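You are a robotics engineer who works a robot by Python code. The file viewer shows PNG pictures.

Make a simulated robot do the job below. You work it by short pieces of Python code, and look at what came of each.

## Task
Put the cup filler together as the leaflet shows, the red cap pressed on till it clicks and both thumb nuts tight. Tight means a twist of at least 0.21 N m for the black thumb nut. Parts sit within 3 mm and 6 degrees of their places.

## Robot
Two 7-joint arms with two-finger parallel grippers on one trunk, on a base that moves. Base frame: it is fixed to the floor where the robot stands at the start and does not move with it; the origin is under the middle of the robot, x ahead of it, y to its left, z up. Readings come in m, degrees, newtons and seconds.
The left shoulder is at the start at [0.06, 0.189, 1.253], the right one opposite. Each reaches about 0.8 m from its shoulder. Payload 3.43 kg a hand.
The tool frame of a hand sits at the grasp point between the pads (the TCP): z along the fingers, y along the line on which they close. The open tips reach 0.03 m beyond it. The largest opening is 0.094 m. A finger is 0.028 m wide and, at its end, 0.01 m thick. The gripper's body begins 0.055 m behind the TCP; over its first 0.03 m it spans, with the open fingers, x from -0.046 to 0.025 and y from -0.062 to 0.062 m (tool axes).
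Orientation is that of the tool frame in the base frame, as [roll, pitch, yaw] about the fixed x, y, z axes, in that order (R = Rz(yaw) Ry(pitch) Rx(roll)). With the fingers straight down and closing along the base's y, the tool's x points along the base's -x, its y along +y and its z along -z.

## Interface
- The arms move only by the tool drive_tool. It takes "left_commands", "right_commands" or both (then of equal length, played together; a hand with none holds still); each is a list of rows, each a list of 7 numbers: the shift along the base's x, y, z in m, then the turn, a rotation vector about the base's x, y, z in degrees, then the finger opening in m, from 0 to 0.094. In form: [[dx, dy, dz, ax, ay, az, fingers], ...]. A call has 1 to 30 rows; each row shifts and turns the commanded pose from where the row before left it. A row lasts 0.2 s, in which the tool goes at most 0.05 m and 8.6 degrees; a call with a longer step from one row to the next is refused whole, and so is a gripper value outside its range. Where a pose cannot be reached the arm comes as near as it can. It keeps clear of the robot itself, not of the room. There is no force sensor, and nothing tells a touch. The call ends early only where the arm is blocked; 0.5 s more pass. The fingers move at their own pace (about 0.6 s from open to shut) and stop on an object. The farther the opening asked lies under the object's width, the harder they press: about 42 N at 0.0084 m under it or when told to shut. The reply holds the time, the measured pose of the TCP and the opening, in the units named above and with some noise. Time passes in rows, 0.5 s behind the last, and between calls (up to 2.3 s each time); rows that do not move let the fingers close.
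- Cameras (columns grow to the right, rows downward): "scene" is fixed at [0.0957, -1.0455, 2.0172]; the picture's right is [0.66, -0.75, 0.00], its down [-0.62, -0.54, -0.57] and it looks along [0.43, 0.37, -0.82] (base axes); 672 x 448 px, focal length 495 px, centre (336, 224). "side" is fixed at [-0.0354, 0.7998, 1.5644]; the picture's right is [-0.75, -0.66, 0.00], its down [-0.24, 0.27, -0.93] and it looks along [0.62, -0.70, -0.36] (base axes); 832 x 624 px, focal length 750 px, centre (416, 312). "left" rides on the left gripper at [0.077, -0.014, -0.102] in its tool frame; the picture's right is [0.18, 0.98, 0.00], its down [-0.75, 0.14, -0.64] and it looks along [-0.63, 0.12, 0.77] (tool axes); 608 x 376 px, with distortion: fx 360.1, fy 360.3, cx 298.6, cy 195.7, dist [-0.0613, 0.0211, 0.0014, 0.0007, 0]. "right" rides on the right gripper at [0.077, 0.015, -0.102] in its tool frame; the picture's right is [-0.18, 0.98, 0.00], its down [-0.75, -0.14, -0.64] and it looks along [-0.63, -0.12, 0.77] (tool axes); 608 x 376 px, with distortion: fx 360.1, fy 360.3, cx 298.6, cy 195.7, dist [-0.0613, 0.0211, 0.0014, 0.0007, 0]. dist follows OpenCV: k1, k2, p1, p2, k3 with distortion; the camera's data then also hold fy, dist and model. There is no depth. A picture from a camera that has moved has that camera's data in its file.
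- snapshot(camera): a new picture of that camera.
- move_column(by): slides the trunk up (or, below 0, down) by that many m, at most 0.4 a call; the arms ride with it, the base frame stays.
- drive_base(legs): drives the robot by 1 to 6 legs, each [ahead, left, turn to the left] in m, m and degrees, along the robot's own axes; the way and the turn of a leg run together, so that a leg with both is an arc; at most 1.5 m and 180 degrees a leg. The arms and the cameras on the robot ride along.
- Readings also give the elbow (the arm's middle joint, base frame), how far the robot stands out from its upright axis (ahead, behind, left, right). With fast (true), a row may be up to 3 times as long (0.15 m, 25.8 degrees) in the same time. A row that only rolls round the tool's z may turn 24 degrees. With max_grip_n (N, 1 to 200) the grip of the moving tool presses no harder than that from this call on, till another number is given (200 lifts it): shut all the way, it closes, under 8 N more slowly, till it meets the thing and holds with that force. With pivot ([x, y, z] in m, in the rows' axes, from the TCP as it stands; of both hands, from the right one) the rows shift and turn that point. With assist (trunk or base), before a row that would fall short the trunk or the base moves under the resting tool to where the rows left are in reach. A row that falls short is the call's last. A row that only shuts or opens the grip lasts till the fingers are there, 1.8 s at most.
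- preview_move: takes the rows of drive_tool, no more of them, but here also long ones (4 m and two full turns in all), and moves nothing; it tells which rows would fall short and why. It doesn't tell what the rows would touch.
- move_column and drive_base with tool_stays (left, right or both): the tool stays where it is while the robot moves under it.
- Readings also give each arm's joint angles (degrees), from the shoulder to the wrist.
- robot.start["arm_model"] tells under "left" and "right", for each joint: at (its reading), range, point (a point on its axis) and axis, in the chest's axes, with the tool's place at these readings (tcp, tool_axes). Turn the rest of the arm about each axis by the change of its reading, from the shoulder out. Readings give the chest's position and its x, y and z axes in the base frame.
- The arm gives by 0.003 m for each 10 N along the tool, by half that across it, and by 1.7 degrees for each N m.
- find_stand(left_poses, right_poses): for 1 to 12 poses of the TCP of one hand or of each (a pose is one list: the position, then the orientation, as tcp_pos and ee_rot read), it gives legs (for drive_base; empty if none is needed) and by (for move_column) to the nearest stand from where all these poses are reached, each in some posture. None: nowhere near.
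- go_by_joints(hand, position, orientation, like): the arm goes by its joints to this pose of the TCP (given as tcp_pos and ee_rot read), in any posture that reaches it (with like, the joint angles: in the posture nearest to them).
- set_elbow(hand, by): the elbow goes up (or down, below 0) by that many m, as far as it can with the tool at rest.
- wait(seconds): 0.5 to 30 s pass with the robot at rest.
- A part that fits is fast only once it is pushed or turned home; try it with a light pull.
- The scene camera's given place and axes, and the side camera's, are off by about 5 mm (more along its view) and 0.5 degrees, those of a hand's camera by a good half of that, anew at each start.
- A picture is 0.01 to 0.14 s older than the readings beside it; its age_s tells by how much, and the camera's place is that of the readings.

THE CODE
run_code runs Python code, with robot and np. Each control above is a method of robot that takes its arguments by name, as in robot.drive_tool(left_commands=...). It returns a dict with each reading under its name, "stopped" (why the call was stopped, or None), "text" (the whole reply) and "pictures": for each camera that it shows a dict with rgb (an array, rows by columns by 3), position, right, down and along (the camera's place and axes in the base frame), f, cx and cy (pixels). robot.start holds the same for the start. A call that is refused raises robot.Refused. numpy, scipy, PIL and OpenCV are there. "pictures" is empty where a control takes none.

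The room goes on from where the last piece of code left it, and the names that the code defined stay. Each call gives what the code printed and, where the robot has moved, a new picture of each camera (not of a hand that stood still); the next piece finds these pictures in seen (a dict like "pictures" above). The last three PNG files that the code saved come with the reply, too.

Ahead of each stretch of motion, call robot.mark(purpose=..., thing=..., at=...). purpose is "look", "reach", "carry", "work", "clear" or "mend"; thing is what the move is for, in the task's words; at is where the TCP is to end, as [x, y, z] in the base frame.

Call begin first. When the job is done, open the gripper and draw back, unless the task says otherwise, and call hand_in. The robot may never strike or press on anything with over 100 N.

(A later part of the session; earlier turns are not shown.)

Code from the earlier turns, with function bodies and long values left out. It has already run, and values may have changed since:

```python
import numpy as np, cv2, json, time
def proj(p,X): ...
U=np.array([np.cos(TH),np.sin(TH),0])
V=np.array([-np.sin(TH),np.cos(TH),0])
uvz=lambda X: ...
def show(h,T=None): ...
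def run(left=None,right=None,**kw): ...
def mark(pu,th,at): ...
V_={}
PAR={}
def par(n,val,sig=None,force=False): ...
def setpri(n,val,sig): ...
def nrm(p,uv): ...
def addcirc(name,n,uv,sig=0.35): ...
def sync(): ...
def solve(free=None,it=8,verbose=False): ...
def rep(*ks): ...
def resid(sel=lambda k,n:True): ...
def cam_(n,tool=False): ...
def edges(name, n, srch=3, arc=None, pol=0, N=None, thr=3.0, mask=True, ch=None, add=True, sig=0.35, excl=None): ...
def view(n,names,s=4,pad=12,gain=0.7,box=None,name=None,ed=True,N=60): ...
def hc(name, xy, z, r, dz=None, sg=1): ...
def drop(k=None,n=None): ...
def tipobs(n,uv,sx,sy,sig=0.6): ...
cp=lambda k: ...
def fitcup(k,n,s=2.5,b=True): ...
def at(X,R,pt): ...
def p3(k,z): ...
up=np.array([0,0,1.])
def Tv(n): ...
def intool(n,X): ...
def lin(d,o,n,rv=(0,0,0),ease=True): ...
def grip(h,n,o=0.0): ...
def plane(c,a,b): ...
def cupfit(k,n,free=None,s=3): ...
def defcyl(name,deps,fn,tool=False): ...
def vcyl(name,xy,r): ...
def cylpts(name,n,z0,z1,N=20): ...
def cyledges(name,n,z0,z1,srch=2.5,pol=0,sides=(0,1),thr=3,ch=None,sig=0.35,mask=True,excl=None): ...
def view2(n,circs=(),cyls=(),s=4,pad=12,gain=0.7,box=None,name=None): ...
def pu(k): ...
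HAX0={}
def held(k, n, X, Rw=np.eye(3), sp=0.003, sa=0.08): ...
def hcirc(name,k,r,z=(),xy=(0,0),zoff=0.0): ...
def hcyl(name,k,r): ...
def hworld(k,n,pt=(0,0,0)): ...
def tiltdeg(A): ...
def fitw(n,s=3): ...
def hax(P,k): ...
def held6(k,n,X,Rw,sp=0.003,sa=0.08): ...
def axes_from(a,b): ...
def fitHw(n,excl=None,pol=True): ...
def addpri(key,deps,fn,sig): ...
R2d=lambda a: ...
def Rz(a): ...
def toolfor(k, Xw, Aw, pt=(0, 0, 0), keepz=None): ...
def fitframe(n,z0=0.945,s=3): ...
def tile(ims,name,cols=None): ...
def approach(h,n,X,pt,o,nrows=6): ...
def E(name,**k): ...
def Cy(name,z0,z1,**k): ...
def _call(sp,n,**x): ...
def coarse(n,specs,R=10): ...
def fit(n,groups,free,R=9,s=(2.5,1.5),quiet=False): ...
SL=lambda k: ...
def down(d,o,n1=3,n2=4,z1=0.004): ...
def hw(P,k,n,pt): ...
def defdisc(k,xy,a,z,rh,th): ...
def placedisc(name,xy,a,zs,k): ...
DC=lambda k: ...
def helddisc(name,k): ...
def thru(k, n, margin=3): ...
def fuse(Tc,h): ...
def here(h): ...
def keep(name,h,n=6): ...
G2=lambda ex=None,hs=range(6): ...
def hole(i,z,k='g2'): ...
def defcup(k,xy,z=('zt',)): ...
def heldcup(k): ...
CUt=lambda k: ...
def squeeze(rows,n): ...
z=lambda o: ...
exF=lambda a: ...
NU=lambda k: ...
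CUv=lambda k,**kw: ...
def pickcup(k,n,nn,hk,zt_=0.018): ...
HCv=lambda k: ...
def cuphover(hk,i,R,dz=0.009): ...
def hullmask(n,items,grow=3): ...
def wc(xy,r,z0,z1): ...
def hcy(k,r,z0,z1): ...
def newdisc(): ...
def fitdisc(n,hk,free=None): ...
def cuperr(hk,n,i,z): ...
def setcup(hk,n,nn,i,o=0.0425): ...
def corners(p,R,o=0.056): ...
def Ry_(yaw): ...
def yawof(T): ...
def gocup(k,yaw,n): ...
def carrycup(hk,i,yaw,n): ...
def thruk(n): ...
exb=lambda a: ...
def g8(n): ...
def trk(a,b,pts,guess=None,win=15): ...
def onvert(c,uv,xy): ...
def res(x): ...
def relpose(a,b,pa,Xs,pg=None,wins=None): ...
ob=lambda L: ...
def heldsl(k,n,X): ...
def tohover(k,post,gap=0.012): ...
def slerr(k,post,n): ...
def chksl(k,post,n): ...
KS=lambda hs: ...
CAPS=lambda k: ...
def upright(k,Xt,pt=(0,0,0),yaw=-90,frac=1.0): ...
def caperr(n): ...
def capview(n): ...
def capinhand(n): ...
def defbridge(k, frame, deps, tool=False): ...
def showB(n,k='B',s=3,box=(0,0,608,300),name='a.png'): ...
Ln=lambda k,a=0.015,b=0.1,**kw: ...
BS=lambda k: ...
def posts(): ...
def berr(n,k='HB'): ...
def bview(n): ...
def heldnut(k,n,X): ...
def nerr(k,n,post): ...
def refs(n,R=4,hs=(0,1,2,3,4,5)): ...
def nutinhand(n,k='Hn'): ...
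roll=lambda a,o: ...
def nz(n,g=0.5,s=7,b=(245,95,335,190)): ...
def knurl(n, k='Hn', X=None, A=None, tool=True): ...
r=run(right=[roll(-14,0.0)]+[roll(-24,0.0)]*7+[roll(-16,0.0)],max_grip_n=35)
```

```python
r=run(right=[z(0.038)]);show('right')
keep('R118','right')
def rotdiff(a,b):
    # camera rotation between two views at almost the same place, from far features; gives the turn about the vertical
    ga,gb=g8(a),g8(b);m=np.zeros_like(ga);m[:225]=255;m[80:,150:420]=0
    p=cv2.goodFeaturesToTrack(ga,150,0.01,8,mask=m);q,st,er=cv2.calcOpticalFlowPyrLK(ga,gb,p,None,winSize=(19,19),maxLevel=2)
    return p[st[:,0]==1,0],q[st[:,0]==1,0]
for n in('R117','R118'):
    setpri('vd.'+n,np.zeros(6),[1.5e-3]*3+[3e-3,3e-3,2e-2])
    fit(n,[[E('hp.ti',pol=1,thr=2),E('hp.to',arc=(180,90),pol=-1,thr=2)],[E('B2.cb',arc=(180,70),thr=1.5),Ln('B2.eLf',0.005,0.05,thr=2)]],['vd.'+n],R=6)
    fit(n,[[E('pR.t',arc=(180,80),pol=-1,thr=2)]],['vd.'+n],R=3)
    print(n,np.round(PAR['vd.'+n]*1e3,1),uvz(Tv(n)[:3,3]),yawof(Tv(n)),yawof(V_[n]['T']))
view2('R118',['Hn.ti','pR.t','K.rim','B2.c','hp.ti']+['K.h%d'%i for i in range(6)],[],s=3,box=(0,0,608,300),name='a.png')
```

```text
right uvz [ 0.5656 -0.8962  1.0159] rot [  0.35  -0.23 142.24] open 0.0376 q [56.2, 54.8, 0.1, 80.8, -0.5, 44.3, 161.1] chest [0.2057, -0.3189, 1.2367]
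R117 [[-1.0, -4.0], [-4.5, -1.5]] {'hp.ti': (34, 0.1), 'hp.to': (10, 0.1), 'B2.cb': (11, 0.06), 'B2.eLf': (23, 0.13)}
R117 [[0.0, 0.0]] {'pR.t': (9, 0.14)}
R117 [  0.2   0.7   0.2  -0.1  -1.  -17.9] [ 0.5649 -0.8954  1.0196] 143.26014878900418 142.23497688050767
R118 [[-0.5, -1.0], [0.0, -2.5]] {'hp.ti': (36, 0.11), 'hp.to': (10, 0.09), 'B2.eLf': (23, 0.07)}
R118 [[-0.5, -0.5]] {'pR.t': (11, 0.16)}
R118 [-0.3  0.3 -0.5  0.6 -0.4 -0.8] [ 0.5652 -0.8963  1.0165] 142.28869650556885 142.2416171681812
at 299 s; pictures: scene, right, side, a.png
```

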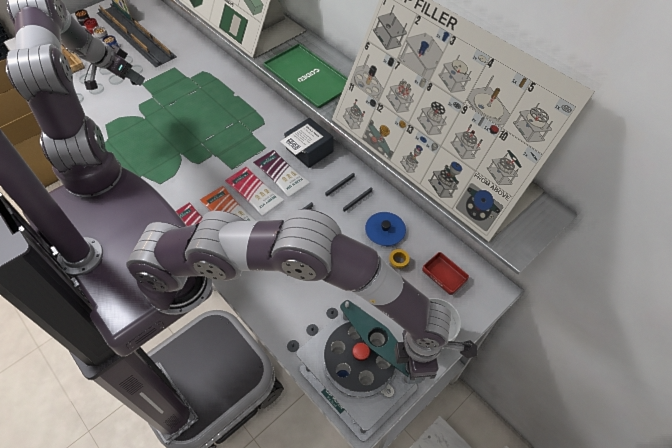

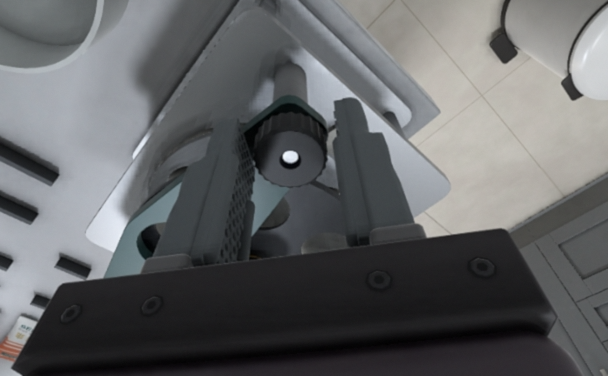

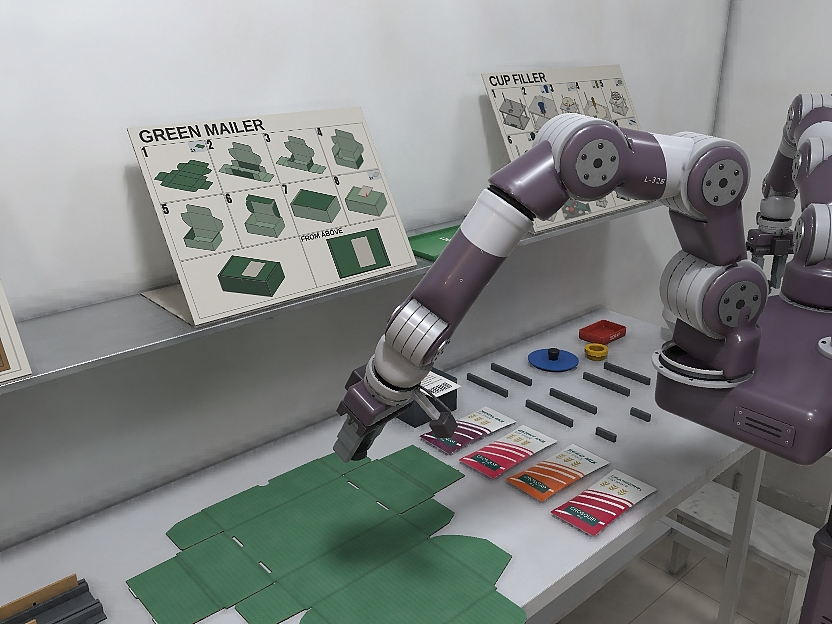

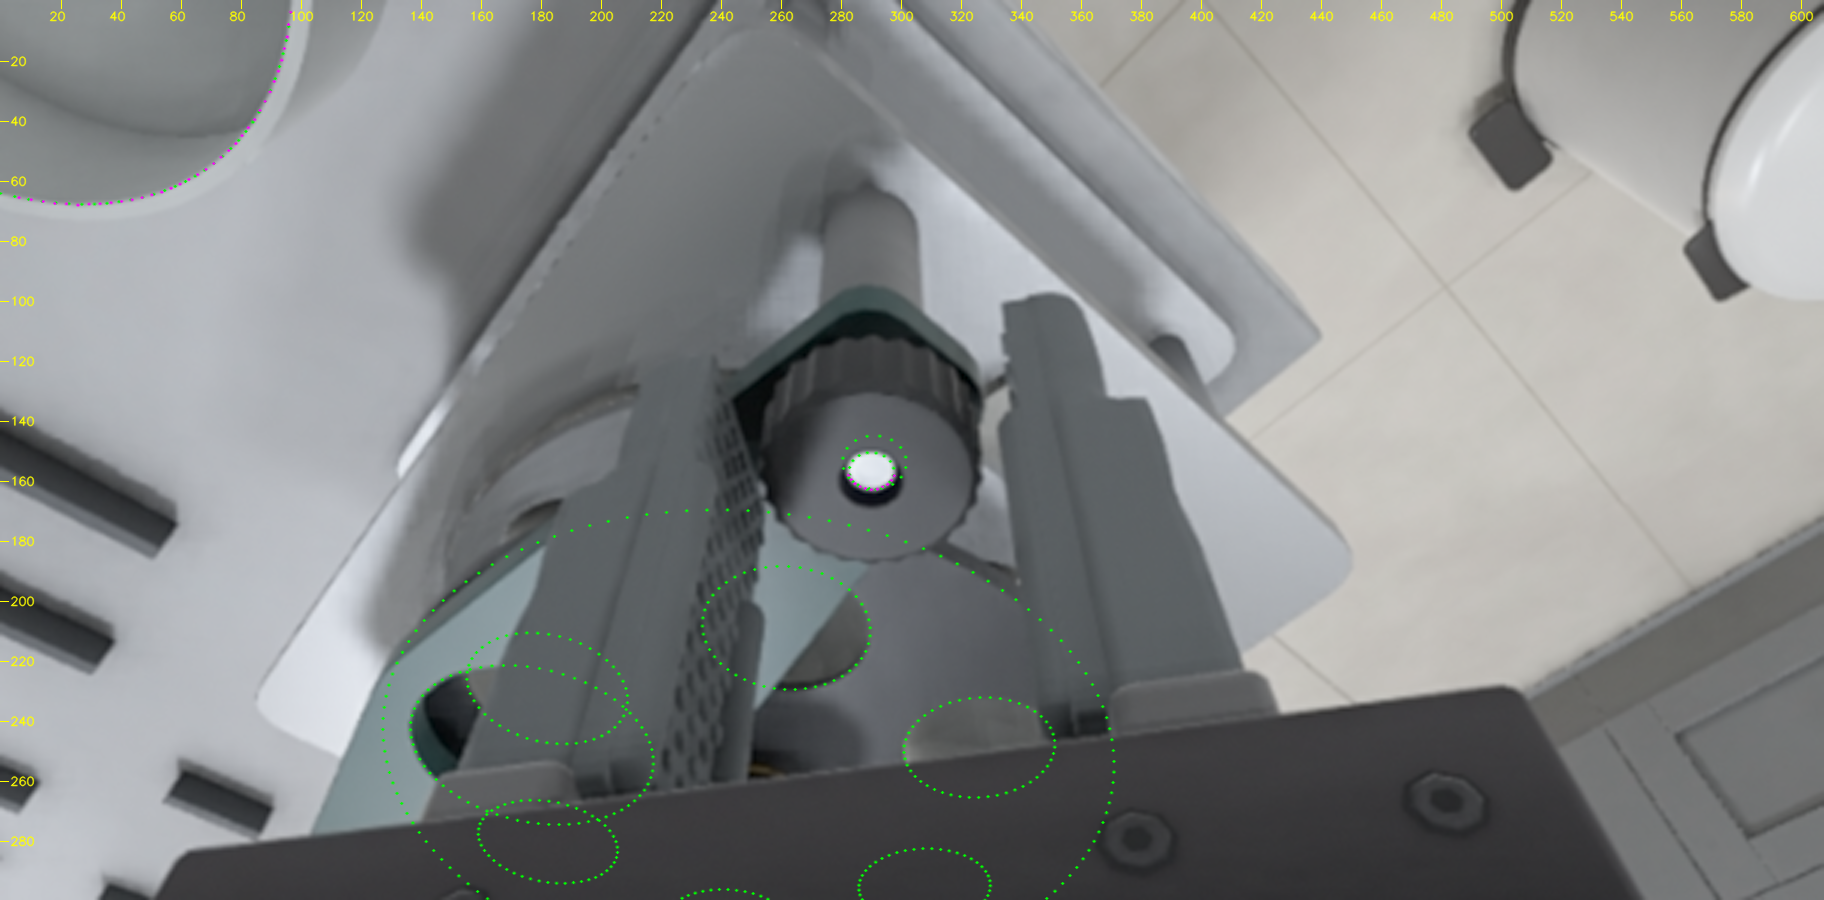

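```python
def back(a,o=0.038):
    n=int(np.ceil(a/24));rest=a-24*(n-2);return [roll(rest/2,o)]+[roll(24,o)]*(n-2)+[roll(rest/2,o)]
def fwd(a):
    n=int(np.ceil(a/24));rest=a-24*(n-2);return [roll(-rest/2,0.0)]+[roll(-24,0.0)]*(n-2)+[roll(-rest/2,0.0)]
d=-0.0004*U+0.0007*V
r=run(right=back(324)+[[*map(float,d),0,0,0,0.038],z(0.0)],max_grip_n=35);show('right');print(r['stopped'])
keep('R119','right');print(knurl('R119'))
r=run(right=fwd(324),max_grip_n=35);show('right');print(r['stopped'])
keep('R120','right');print(knurl('R120'))
tile([nz(n) for n in('R118','R119','R120')],'b.png')
```

```text
right uvz [ 0.5649 -0.8961  1.0162] rot [  0.32  -0.26 106.3 ] open 0.0286 q [56.2, 52.1, 6.0, 77.1, -0.3, 45.1, -163.2] chest [0.2063, -0.3175, 1.2382]
None
(np.float64(7.231011193060716), np.float64(0.017077658200619523))
right uvz [ 0.565  -0.8947  1.015 ] rot [  0.28  -0.14 142.17] open 0.0286 q [56.1, 49.9, 10.4, 74.7, -0.4, 44.9, 161.1] chest [0.206, -0.318, 1.2382]
None
(np.float64(7.251364851950835), np.float64(0.040353836010572054))
at 306 s; pictures: scene, right, side, b.png
```

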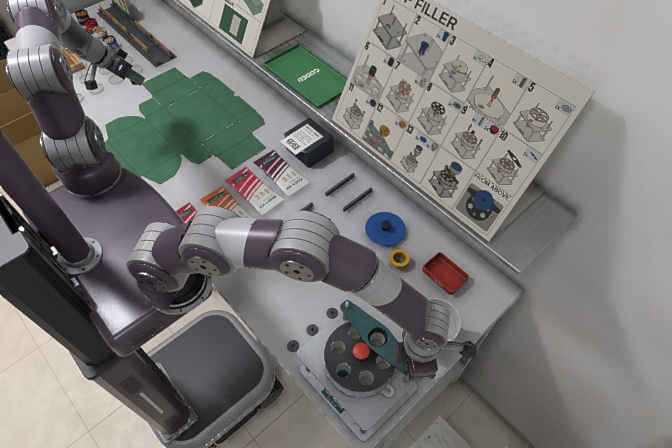

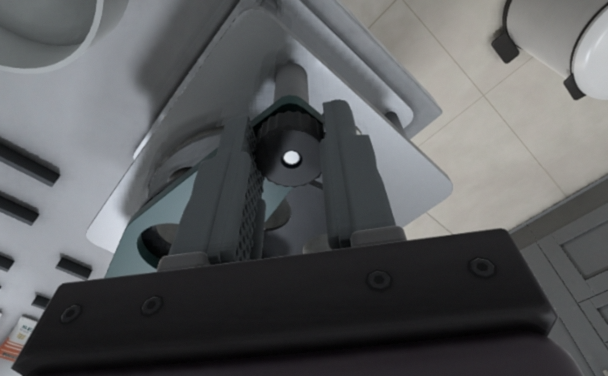

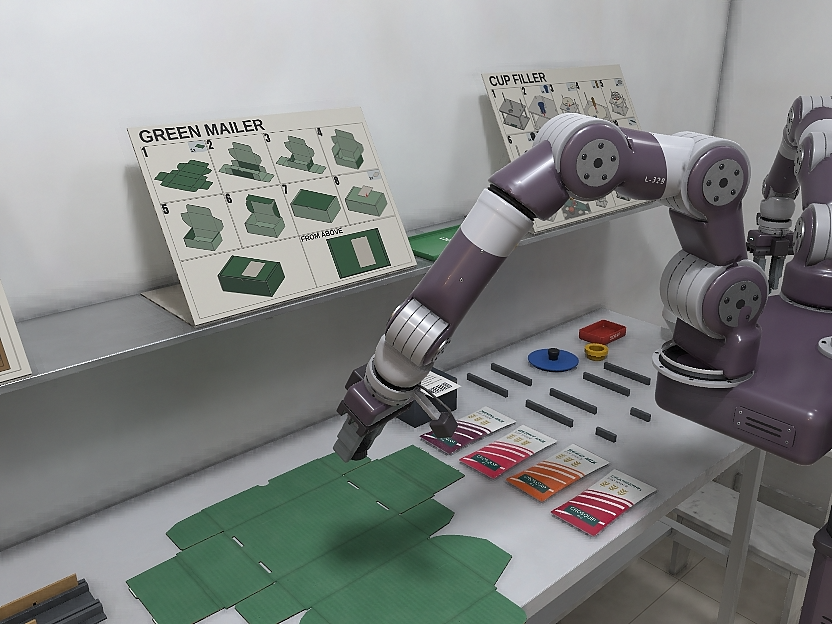

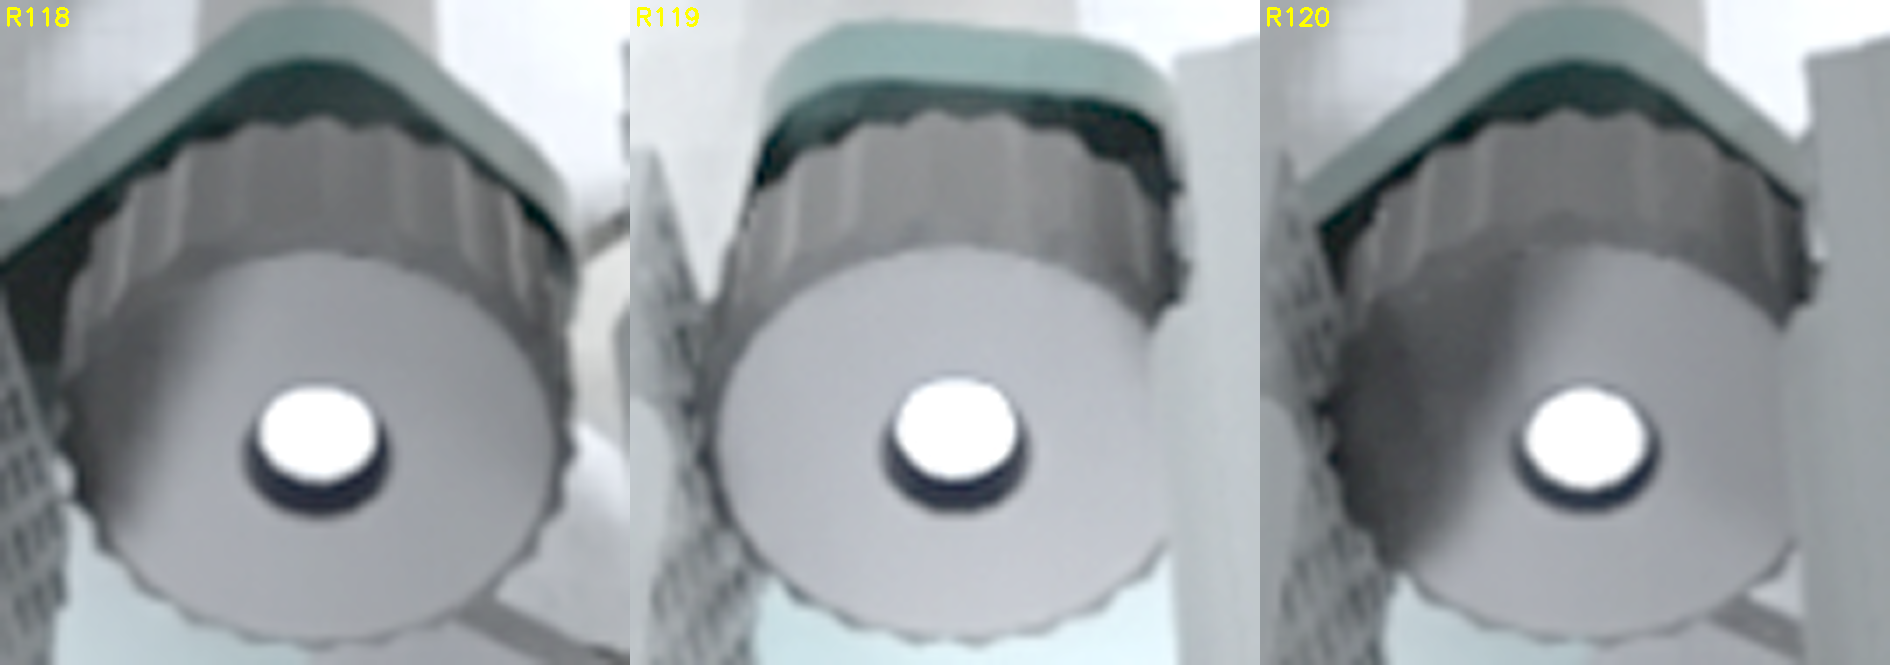

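```python
def nutstate(n):
    # nut top in the tool frame (x held near 0), post tip height over the nut top, knurl phase
    k='Hq';par(k,np.r_[PAR['Hn'][:2],0.0155,0,0],[0.0004,0.001,0.003,0.003,0.003],force=True);HAX0[k]=np.diag([1.,-1,-1]) if False else HAX0['Hn'];par('tipz',np.array([-0.0005]),[0.003],force=True)
    hcirc('Hq.ti',k,'nut.ri');par('nut.rf',np.array([0.0127]),[0.0003]);hcirc('Hq.to',k,'nut.rf');hcirc('Hq.tip',k,'post.rt','tipz')
    c=cam_(n,True);g=cv2.GaussianBlur(g8(n).astype(np.float32),(0,0),1.0)
    fit(n,[[E('Hq.to',arc=(0,60),thr=0.8),E('Hq.ti',arc=(180,70),pol=1,thr=1)]],[k],R=4,quiet=True)
    fit(n,[[E('Hq.tip',arc=(180,70),pol=-1,thr=2)]],['tipz'],R=4,quiet=True)
    ph=knurl(n,'Hq');print(n,'nut top',np.round(PAR[k][:3]*1e3,2),'tip over top',np.round(PAR['tipz']*1e3,2),'phase',np.round(ph,2))
    for s in('ti','to','tip'): drop('Hq.'+s)
for n in('R118','R119','R120'): nutstate(n)
r=run(right=[z(0.038)]+back(324)+[z(0.0)],max_grip_n=35);show('right');print(r['stopped'])
keep('R121','right');nutstate('R121')
r=run(right=fwd(324),max_grip_n=35);show('right');print(r['stopped'])
keep('R122','right');nutstate('R122')
tile([nz(n) for n in('R120','R121','R122')],'b.png')
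```

```text
R118 nut top [ 0.18 -0.27 13.37] tip over top [-2.15] phase [1.53 1.32]
R119 nut top [ 0.47  0.22 13.31] tip over top [-2.06] phase [6.95 1.99]
R120 nut top [ 0.42  0.26 13.42] tip over top [-0.96] phase [6.98 1.53]
right uvz [ 0.5655 -0.8943  1.0169] rot [  0.42  -0.18 106.26] open 0.0285 q [56.1, 48.5, 13.4, 72.3, -0.5, 46.0, -162.9] chest [0.2059, -0.3176, 1.2382]
None
R121 nut top [ 0.74  0.16 15.63] tip over top [-0.84] phase [-2.31  1.84]
right uvz [ 0.565  -0.8952  1.0158] rot [  0.38  -0.42 142.03] open 0.0284 q [56.1, 47.6, 15.8, 70.7, -0.6, 46.2, 161.4] chest [0.2062, -0.3173, 1.2382]
None
R122 nut top [ 0.5   0.16 15.97] tip over top [0.24] phase [-1.5   1.24]
at 314 s; pictures: scene, side, b.png
```

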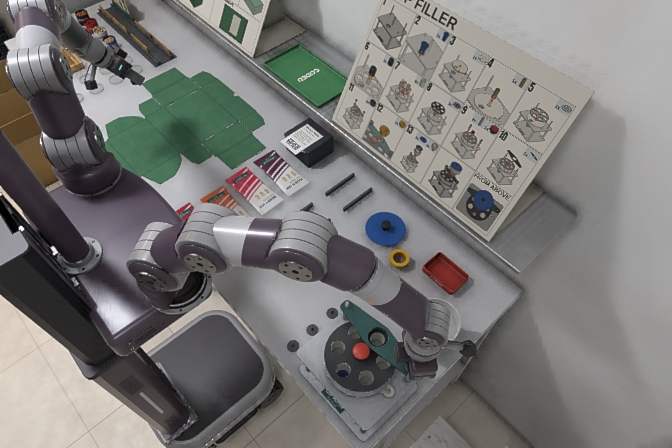

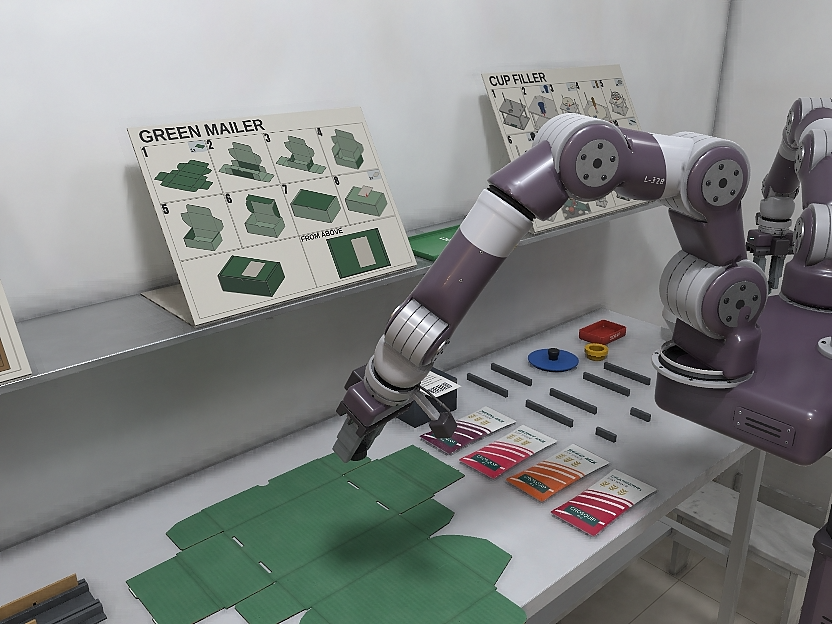

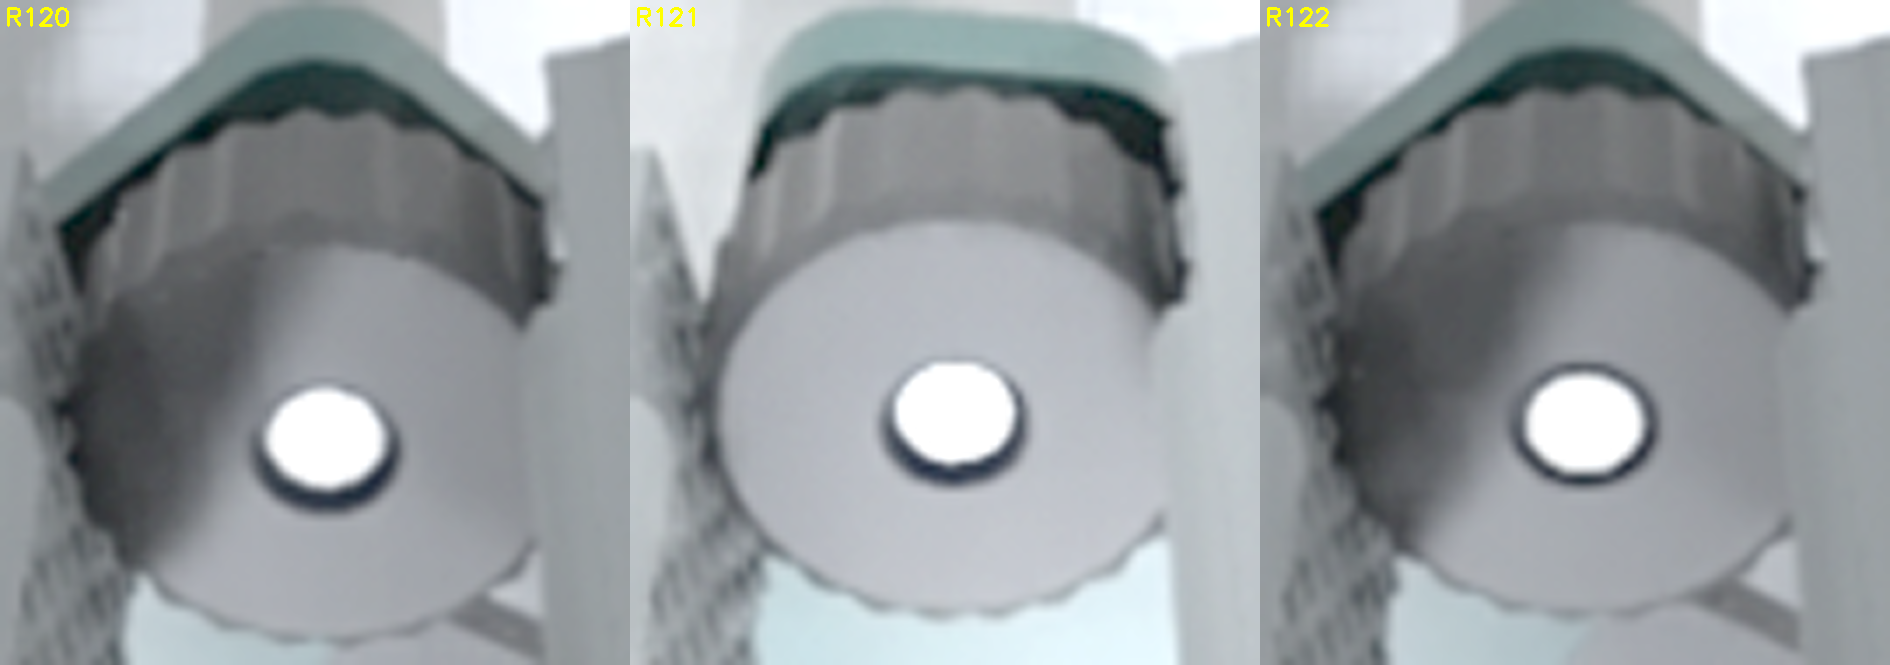

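```python
def stroke(n1,n2,a=324,g=35,shift=None):
    rows=[z(0.038)]+back(324)+([[*map(float,shift),0,0,0,0.038]] if shift is not None else [])+[z(0.0)]
    r=run(right=rows,max_grip_n=g);show('right');print(r['stopped'])
    keep(n1,'right');nutstate(n1)
    r=run(right=fwd(a),max_grip_n=g);show('right');print(r['stopped'])
    keep(n2,'right');nutstate(n2)
stroke('R123','R124')
tile([nz(n) for n in('R122','R123','R124')],'b.png')
```

```text
right uvz [ 0.5656 -0.896   1.0171] rot [  0.34   0.11 106.11] open 0.0282 q [56.1, 48.1, 14.1, 72.1, -0.5, 45.8, -162.8] chest [0.2059, -0.3177, 1.2382]
None
R123 nut top [ 0.55  0.25 16.52] tip over top [0.33] phase [3.76 2.06]
right uvz [ 0.5651 -0.8954  1.0159] rot [  0.2   -0.1  141.97] open 0.0281 q [56.3, 47.0, 16.4, 70.7, -0.2, 45.8, 161.0] chest [0.2065, -0.3177, 1.2382]
None
R124 nut top [ 0.74  0.35 15.77] tip over top [0.81] phase [4.46 0.88]
at 322 s; pictures: scene, side, b.png
```

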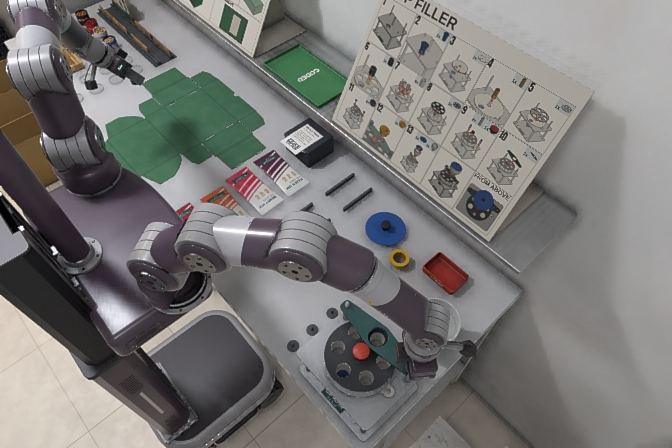

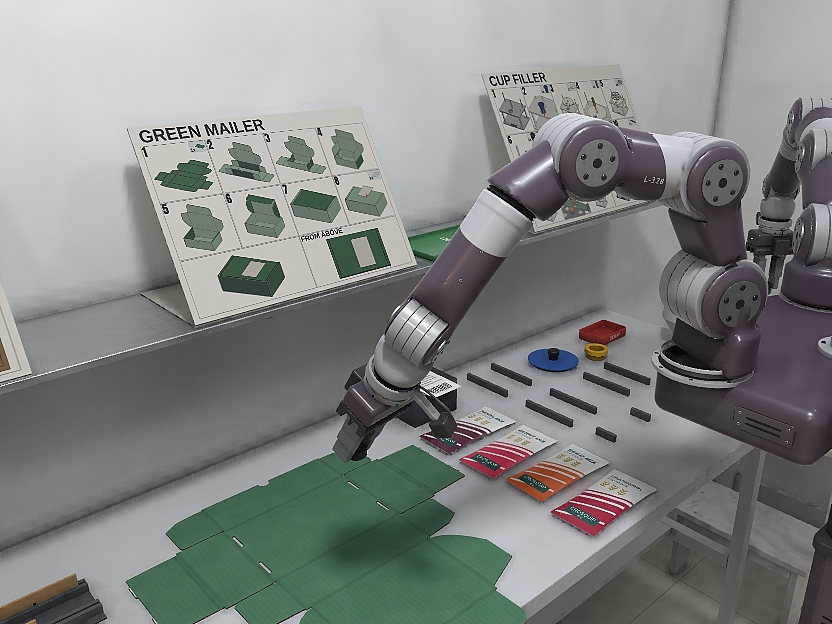

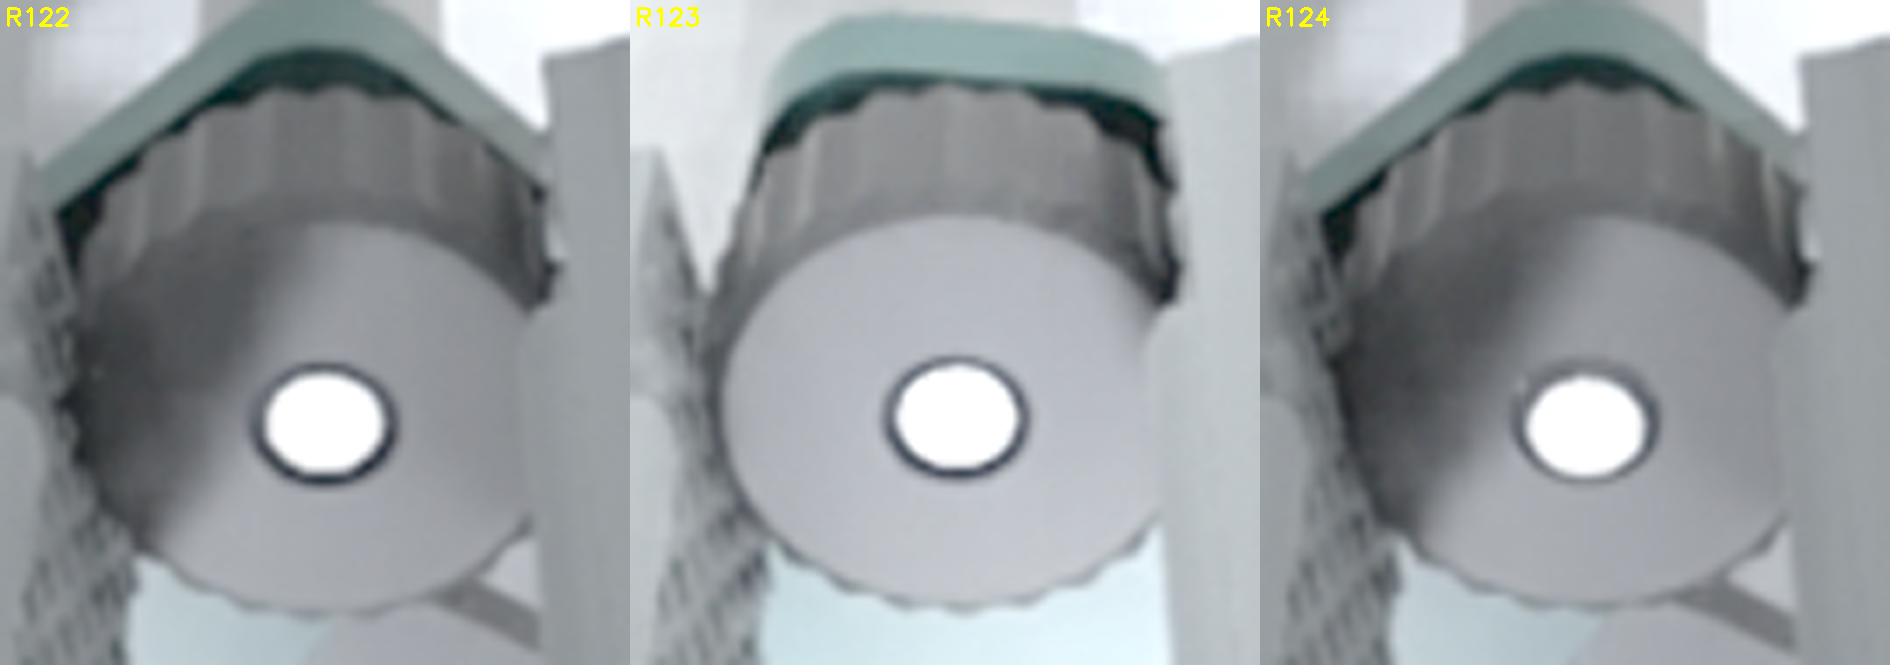

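```python
stroke('R125','R126',a=202.5)
tile([nz(n) for n in('R124','R125','R126')],'b.png')
```

```text
right uvz [ 0.5644 -0.8963  1.0158] rot [  0.21  -0.16 106.16] open 0.0283 q [56.3, 48.2, 14.4, 71.6, -0.2, 46.0, -163.2] chest [0.2063, -0.3174, 1.2383]
None
R125 nut top [ 0.96  0.35 15.59] tip over top [0.86] phase [-5.36  1.79]
right uvz [ 0.5654 -0.8972  1.0159] rot [  0.    -0.09 -96.47] open 0.0283 q [56.3, 47.5, 15.8, 70.8, -0.1, 45.8, 39.3] chest [0.2049, -0.3173, 1.2368]
None
R126 nut top [-0.23 -0.16 18.72] tip over top [0.56] phase [1.48 2.14]
at 328 s; pictures: scene, right, side, b.png
```

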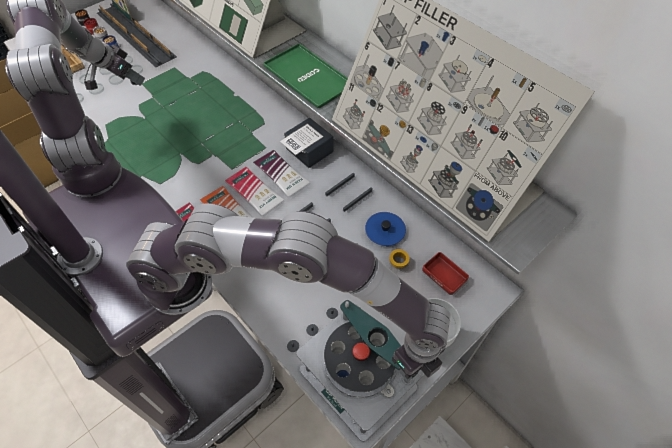

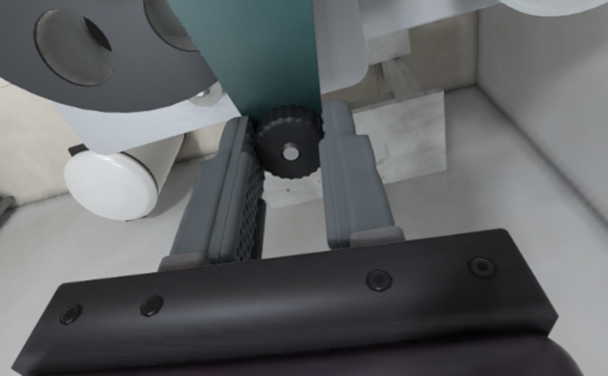

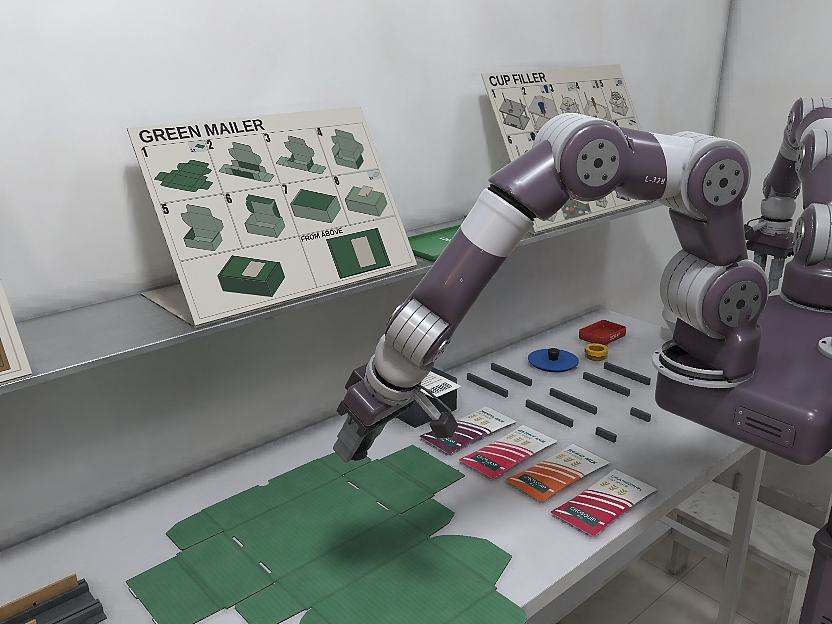

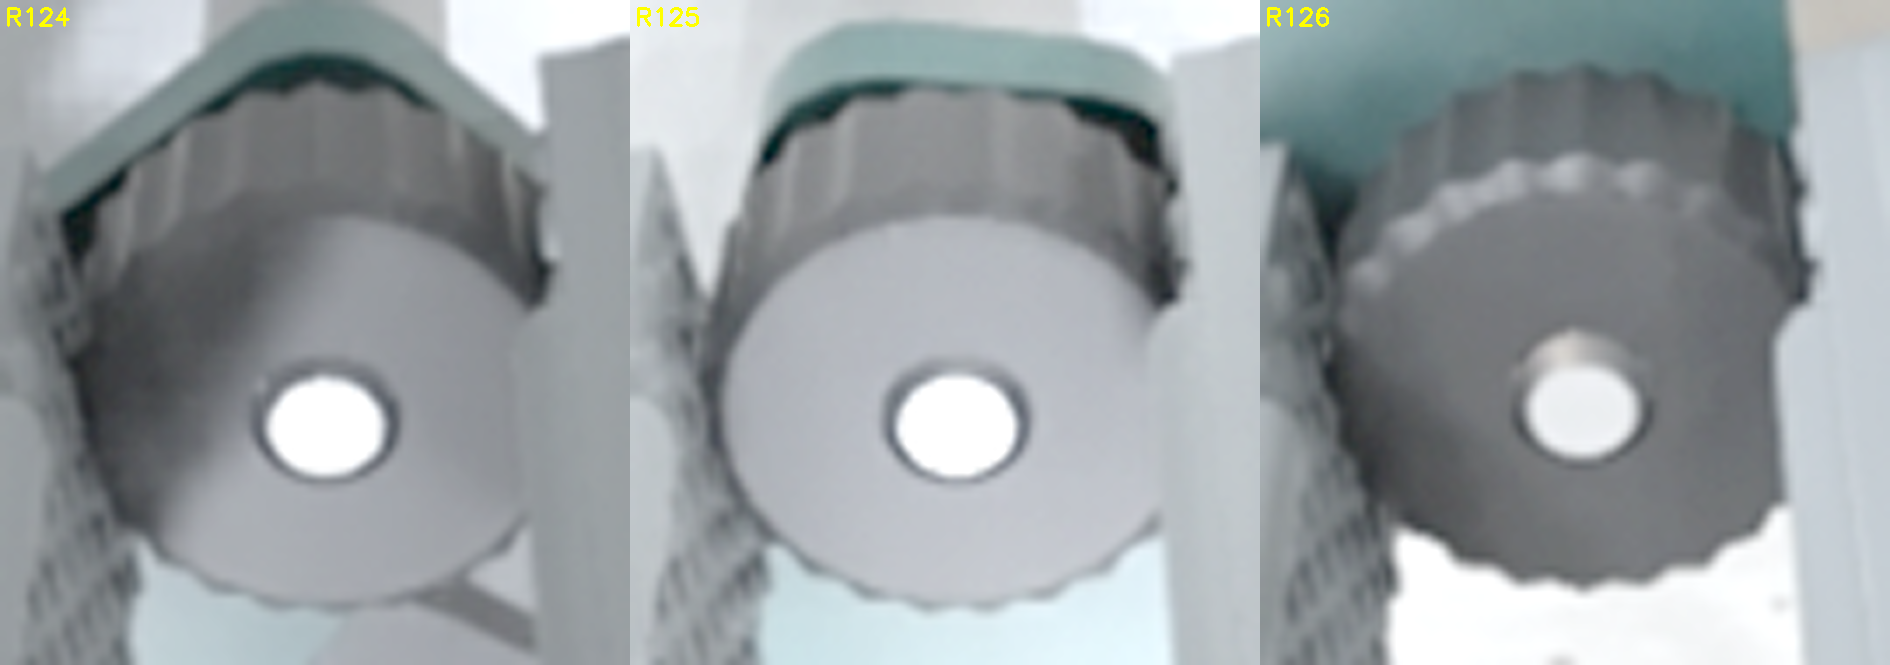

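```python
def lag(n,specs):
    setpri('vd.'+n,np.zeros(6),[1.5e-3]*3+[3e-3,3e-3,4e-2])
    for R_ in(8,2): fit(n,specs,['vd.'+n],R=R_,quiet=(R_==8))
    print(n,'vd',np.round(PAR['vd.'+n]*1e3,1),'true-reading yaw',round(yawof(Tv(n))-yawof(V_[n]['T']),2),uvz(Tv(n)[:3,3]))
HPs=[E('hp.ti',pol=1,thr=2),E('hp.to',arc=(180,90),pol=-1,thr=2)]
for n in('R120','R122','R124'): lag(n,[HPs,[E('B2.cb',arc=(180,70),thr=1.5),Ln('B2.eLf',0.005,0.05,thr=2)],[E('pR.t',arc=(180,80),pol=-1,thr=2)]])
for n in('R119','R121','R123','R125'): lag(n,[HPs,[E('K.rim',arc=(180,115),pol=1)]+KS([4]),[E('pR.t',arc=(180,80),pol=-1,thr=2)]])
lag('R126',[[E('K.rim',arc=(180,115),pol=1)]+KS([4]),[Ln('B2.eRf',0.045,0.085,thr=2),Ln('B2.eRn',0.045,0.085,thr=2)],[E('pR.t',arc=(180,80),pol=-1,thr=2)]])
view2('R126',['pR.t','K.rim','B2.c','hp.ti','hp.to']+['K.h%d'%i for i in range(6)],[],s=3,box=(0,0,608,300),name='a.png')
```

```text
R120 [[0.0, 0.0], [0.0, 0.0], [0.0, 0.0]] {'hp.ti': (36, 0.11), 'hp.to': (10, 0.12), 'B2.cb': (10, 0.11), 'B2.eLf': (23, 0.12), 'pR.t': (11, 0.17)}
R120 vd [ 0.7  0.7 -0.1  1.3 -2.3  0.4] true-reading yaw -0.02 [ 0.5652 -0.8957  1.0151]
R122 [[0.0, 0.0], [0.0, 0.0], [0.0, 0.0]] {'hp.ti': (34, 0.1), 'hp.to': (10, 0.11), 'B2.cb': (10, 0.07), 'B2.eLf': (23, 0.11), 'pR.t': (11, 0.15)}
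R122 vd [ 0.   0.2 -0.1  0.1 -1.6 -7.6] true-reading yaw 0.44 [ 0.5649 -0.8954  1.0158]
R124 [[0.0, 0.0], [0.0, 0.0], [0.0, 0.0]] {'hp.ti': (35, 0.11), 'hp.to': (10, 0.12), 'B2.cb': (11, 0.1), 'B2.eLf': (23, 0.12), 'pR.t': (11, 0.17)}
R124 vd [ 0.2  0.2 -0.3  0.4 -1.2 -8.9] true-reading yaw 0.51 [ 0.5652 -0.8957  1.0162]
R119 [[0.0, 0.0], [0.0, -0.5], [0.0, 0.0]] {'hp.ti': (104, 0.19), 'hp.to': (41, 0.14), 'K.rim': (7, 0.49), 'K.h4': (23, 0.33), 'pR.t': (11, 0.16)}
R119 vd [-0.3 -0.1  0.3 -0.2 -3.3  1. ] true-reading yaw -0.06 [ 0.5649 -0.8958  1.0159]
R121 [[0.0, 0.0], [0.0, 0.0], [0.0, 0.0]] {'hp.ti': (104, 0.18), 'hp.to': (40, 0.13), 'K.rim': (7, 0.61), 'K.h4': (25, 0.29), 'pR.t': (11, 0.17)}
R121 vd [ 0.7  0.9  0.3 -1.1 -4.5  0.2] true-reading yaw -0.01 [ 0.5648 -0.8952  1.0166]
R123 [[0.0, 0.0], [0.0, -0.5], [0.0, 0.0]] {'hp.ti': (106, 0.18), 'hp.to': (41, 0.15), 'K.rim': (7, 0.33), 'K.h4': (22, 0.36), 'pR.t': (11, 0.16)}
R123 vd [-0.4  0.6  0.1 -0.6 -5.3 -0.2] true-reading yaw 0.01 [ 0.5649 -0.8957  1.0169]
R125 [[0.0, 0.0], [0.0, 0.0], [0.0, 0.0]] {'hp.ti': (105, 0.14), 'hp.to': (41, 0.14), 'K.rim': (6, 0.61), 'K.h4': (23, 0.37), 'pR.t': (11, 0.16)}
R125 vd [-0.6 -0.6 -0.  -0.1 -1.8 -0.3] true-reading yaw 0.02 [ 0.5648 -0.8956  1.0158]
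R126 [[0.0, 0.0], [0.0, 0.0], [0.0, 0.0]] {'K.rim': (28, 0.18), 'K.h4': (39, 0.59), 'B2.eRf': (23, 0.17), 'B2.eRn': (30, 0.48), 'pR.t': (11, 0.11)}
R126 vd [ 0.8 -1.1  0.4  0.6 -0.5 -8.8] true-reading yaw 0.5 [ 0.5644 -0.8962  1.0155]
at 328 s; pictures: a.png
```

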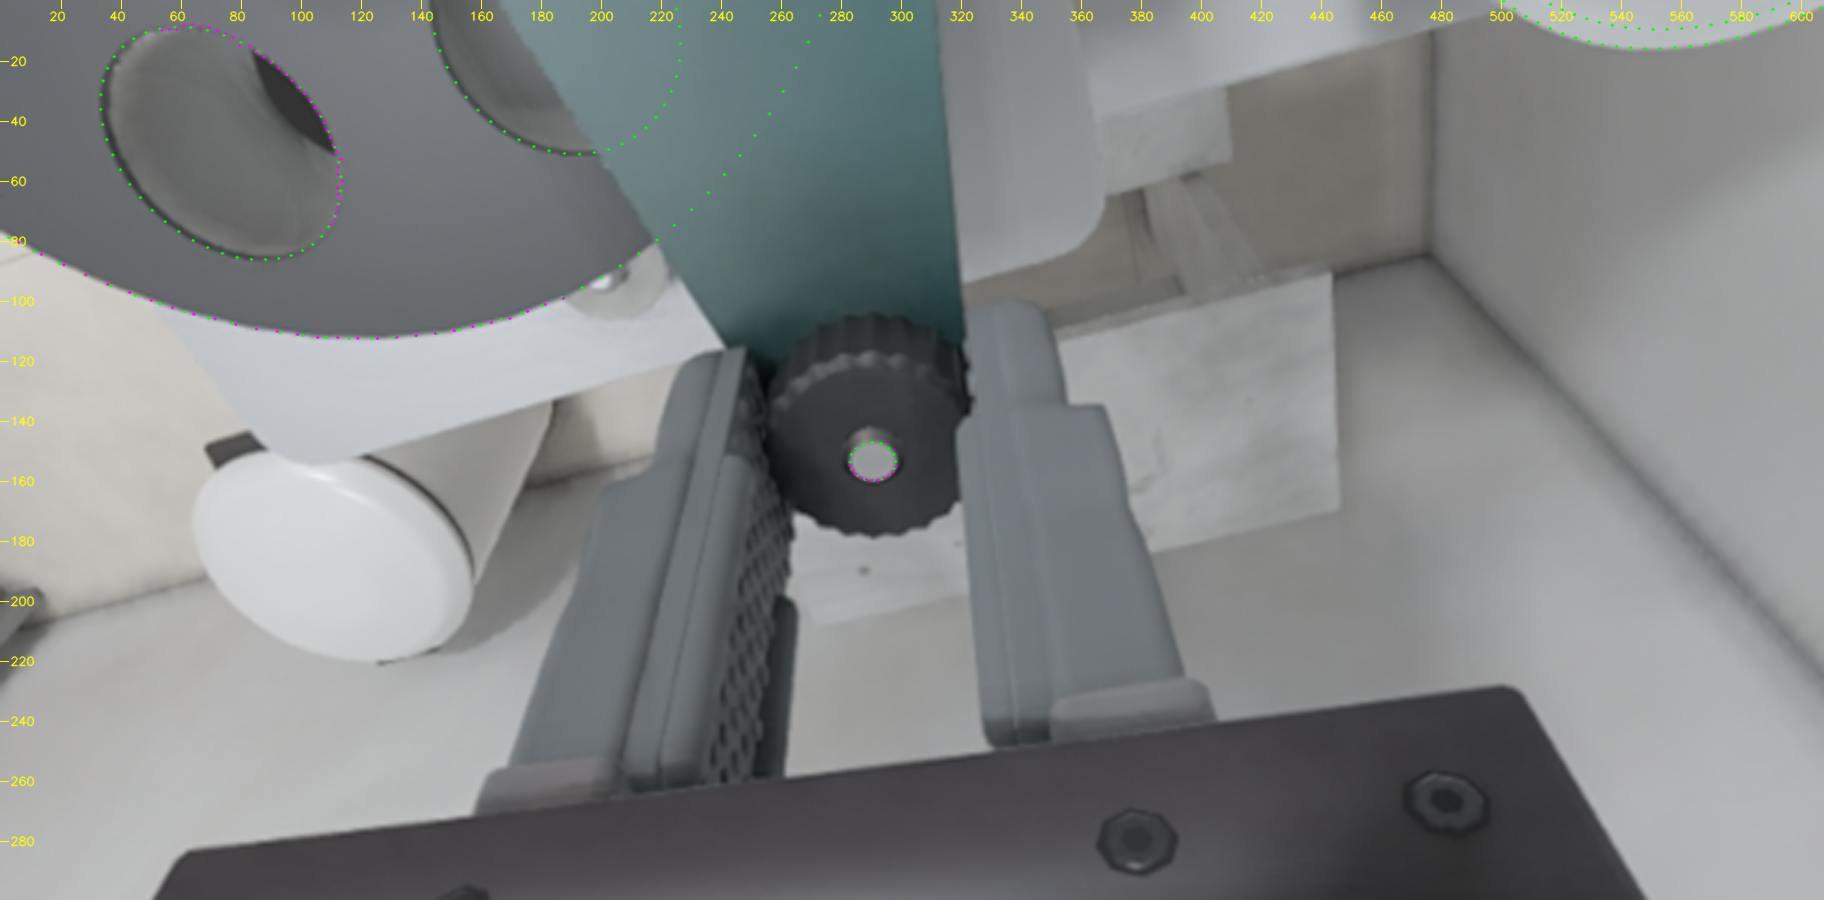

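```python
r=run(right=[z(0.0),roll(-7,0.0),roll(-7,0.0),roll(-6,0.0)],max_grip_n=42);show('right');print(r['stopped'],r['right_ee_rot'])
keep('R127','right');nutstate('R127')
tile([nz(n) for n in('R125','R126','R127')],'b.png')
```

```text
right uvz [ 0.5654 -0.8955  1.0157] rot [   0.07    0.12 -115.61] open 0.0286 q [56.3, 47.1, 16.1, 71.1, 0.2, 45.6, 58.3] chest [0.2052, -0.3174, 1.2367]
None [179.9, -0.1, 57.9]
R127 nut top [-0.5   0.16 16.93] tip over top [0.31] phase [2.45 1.37]
at 329 s; pictures: scene, right, side, b.png
```

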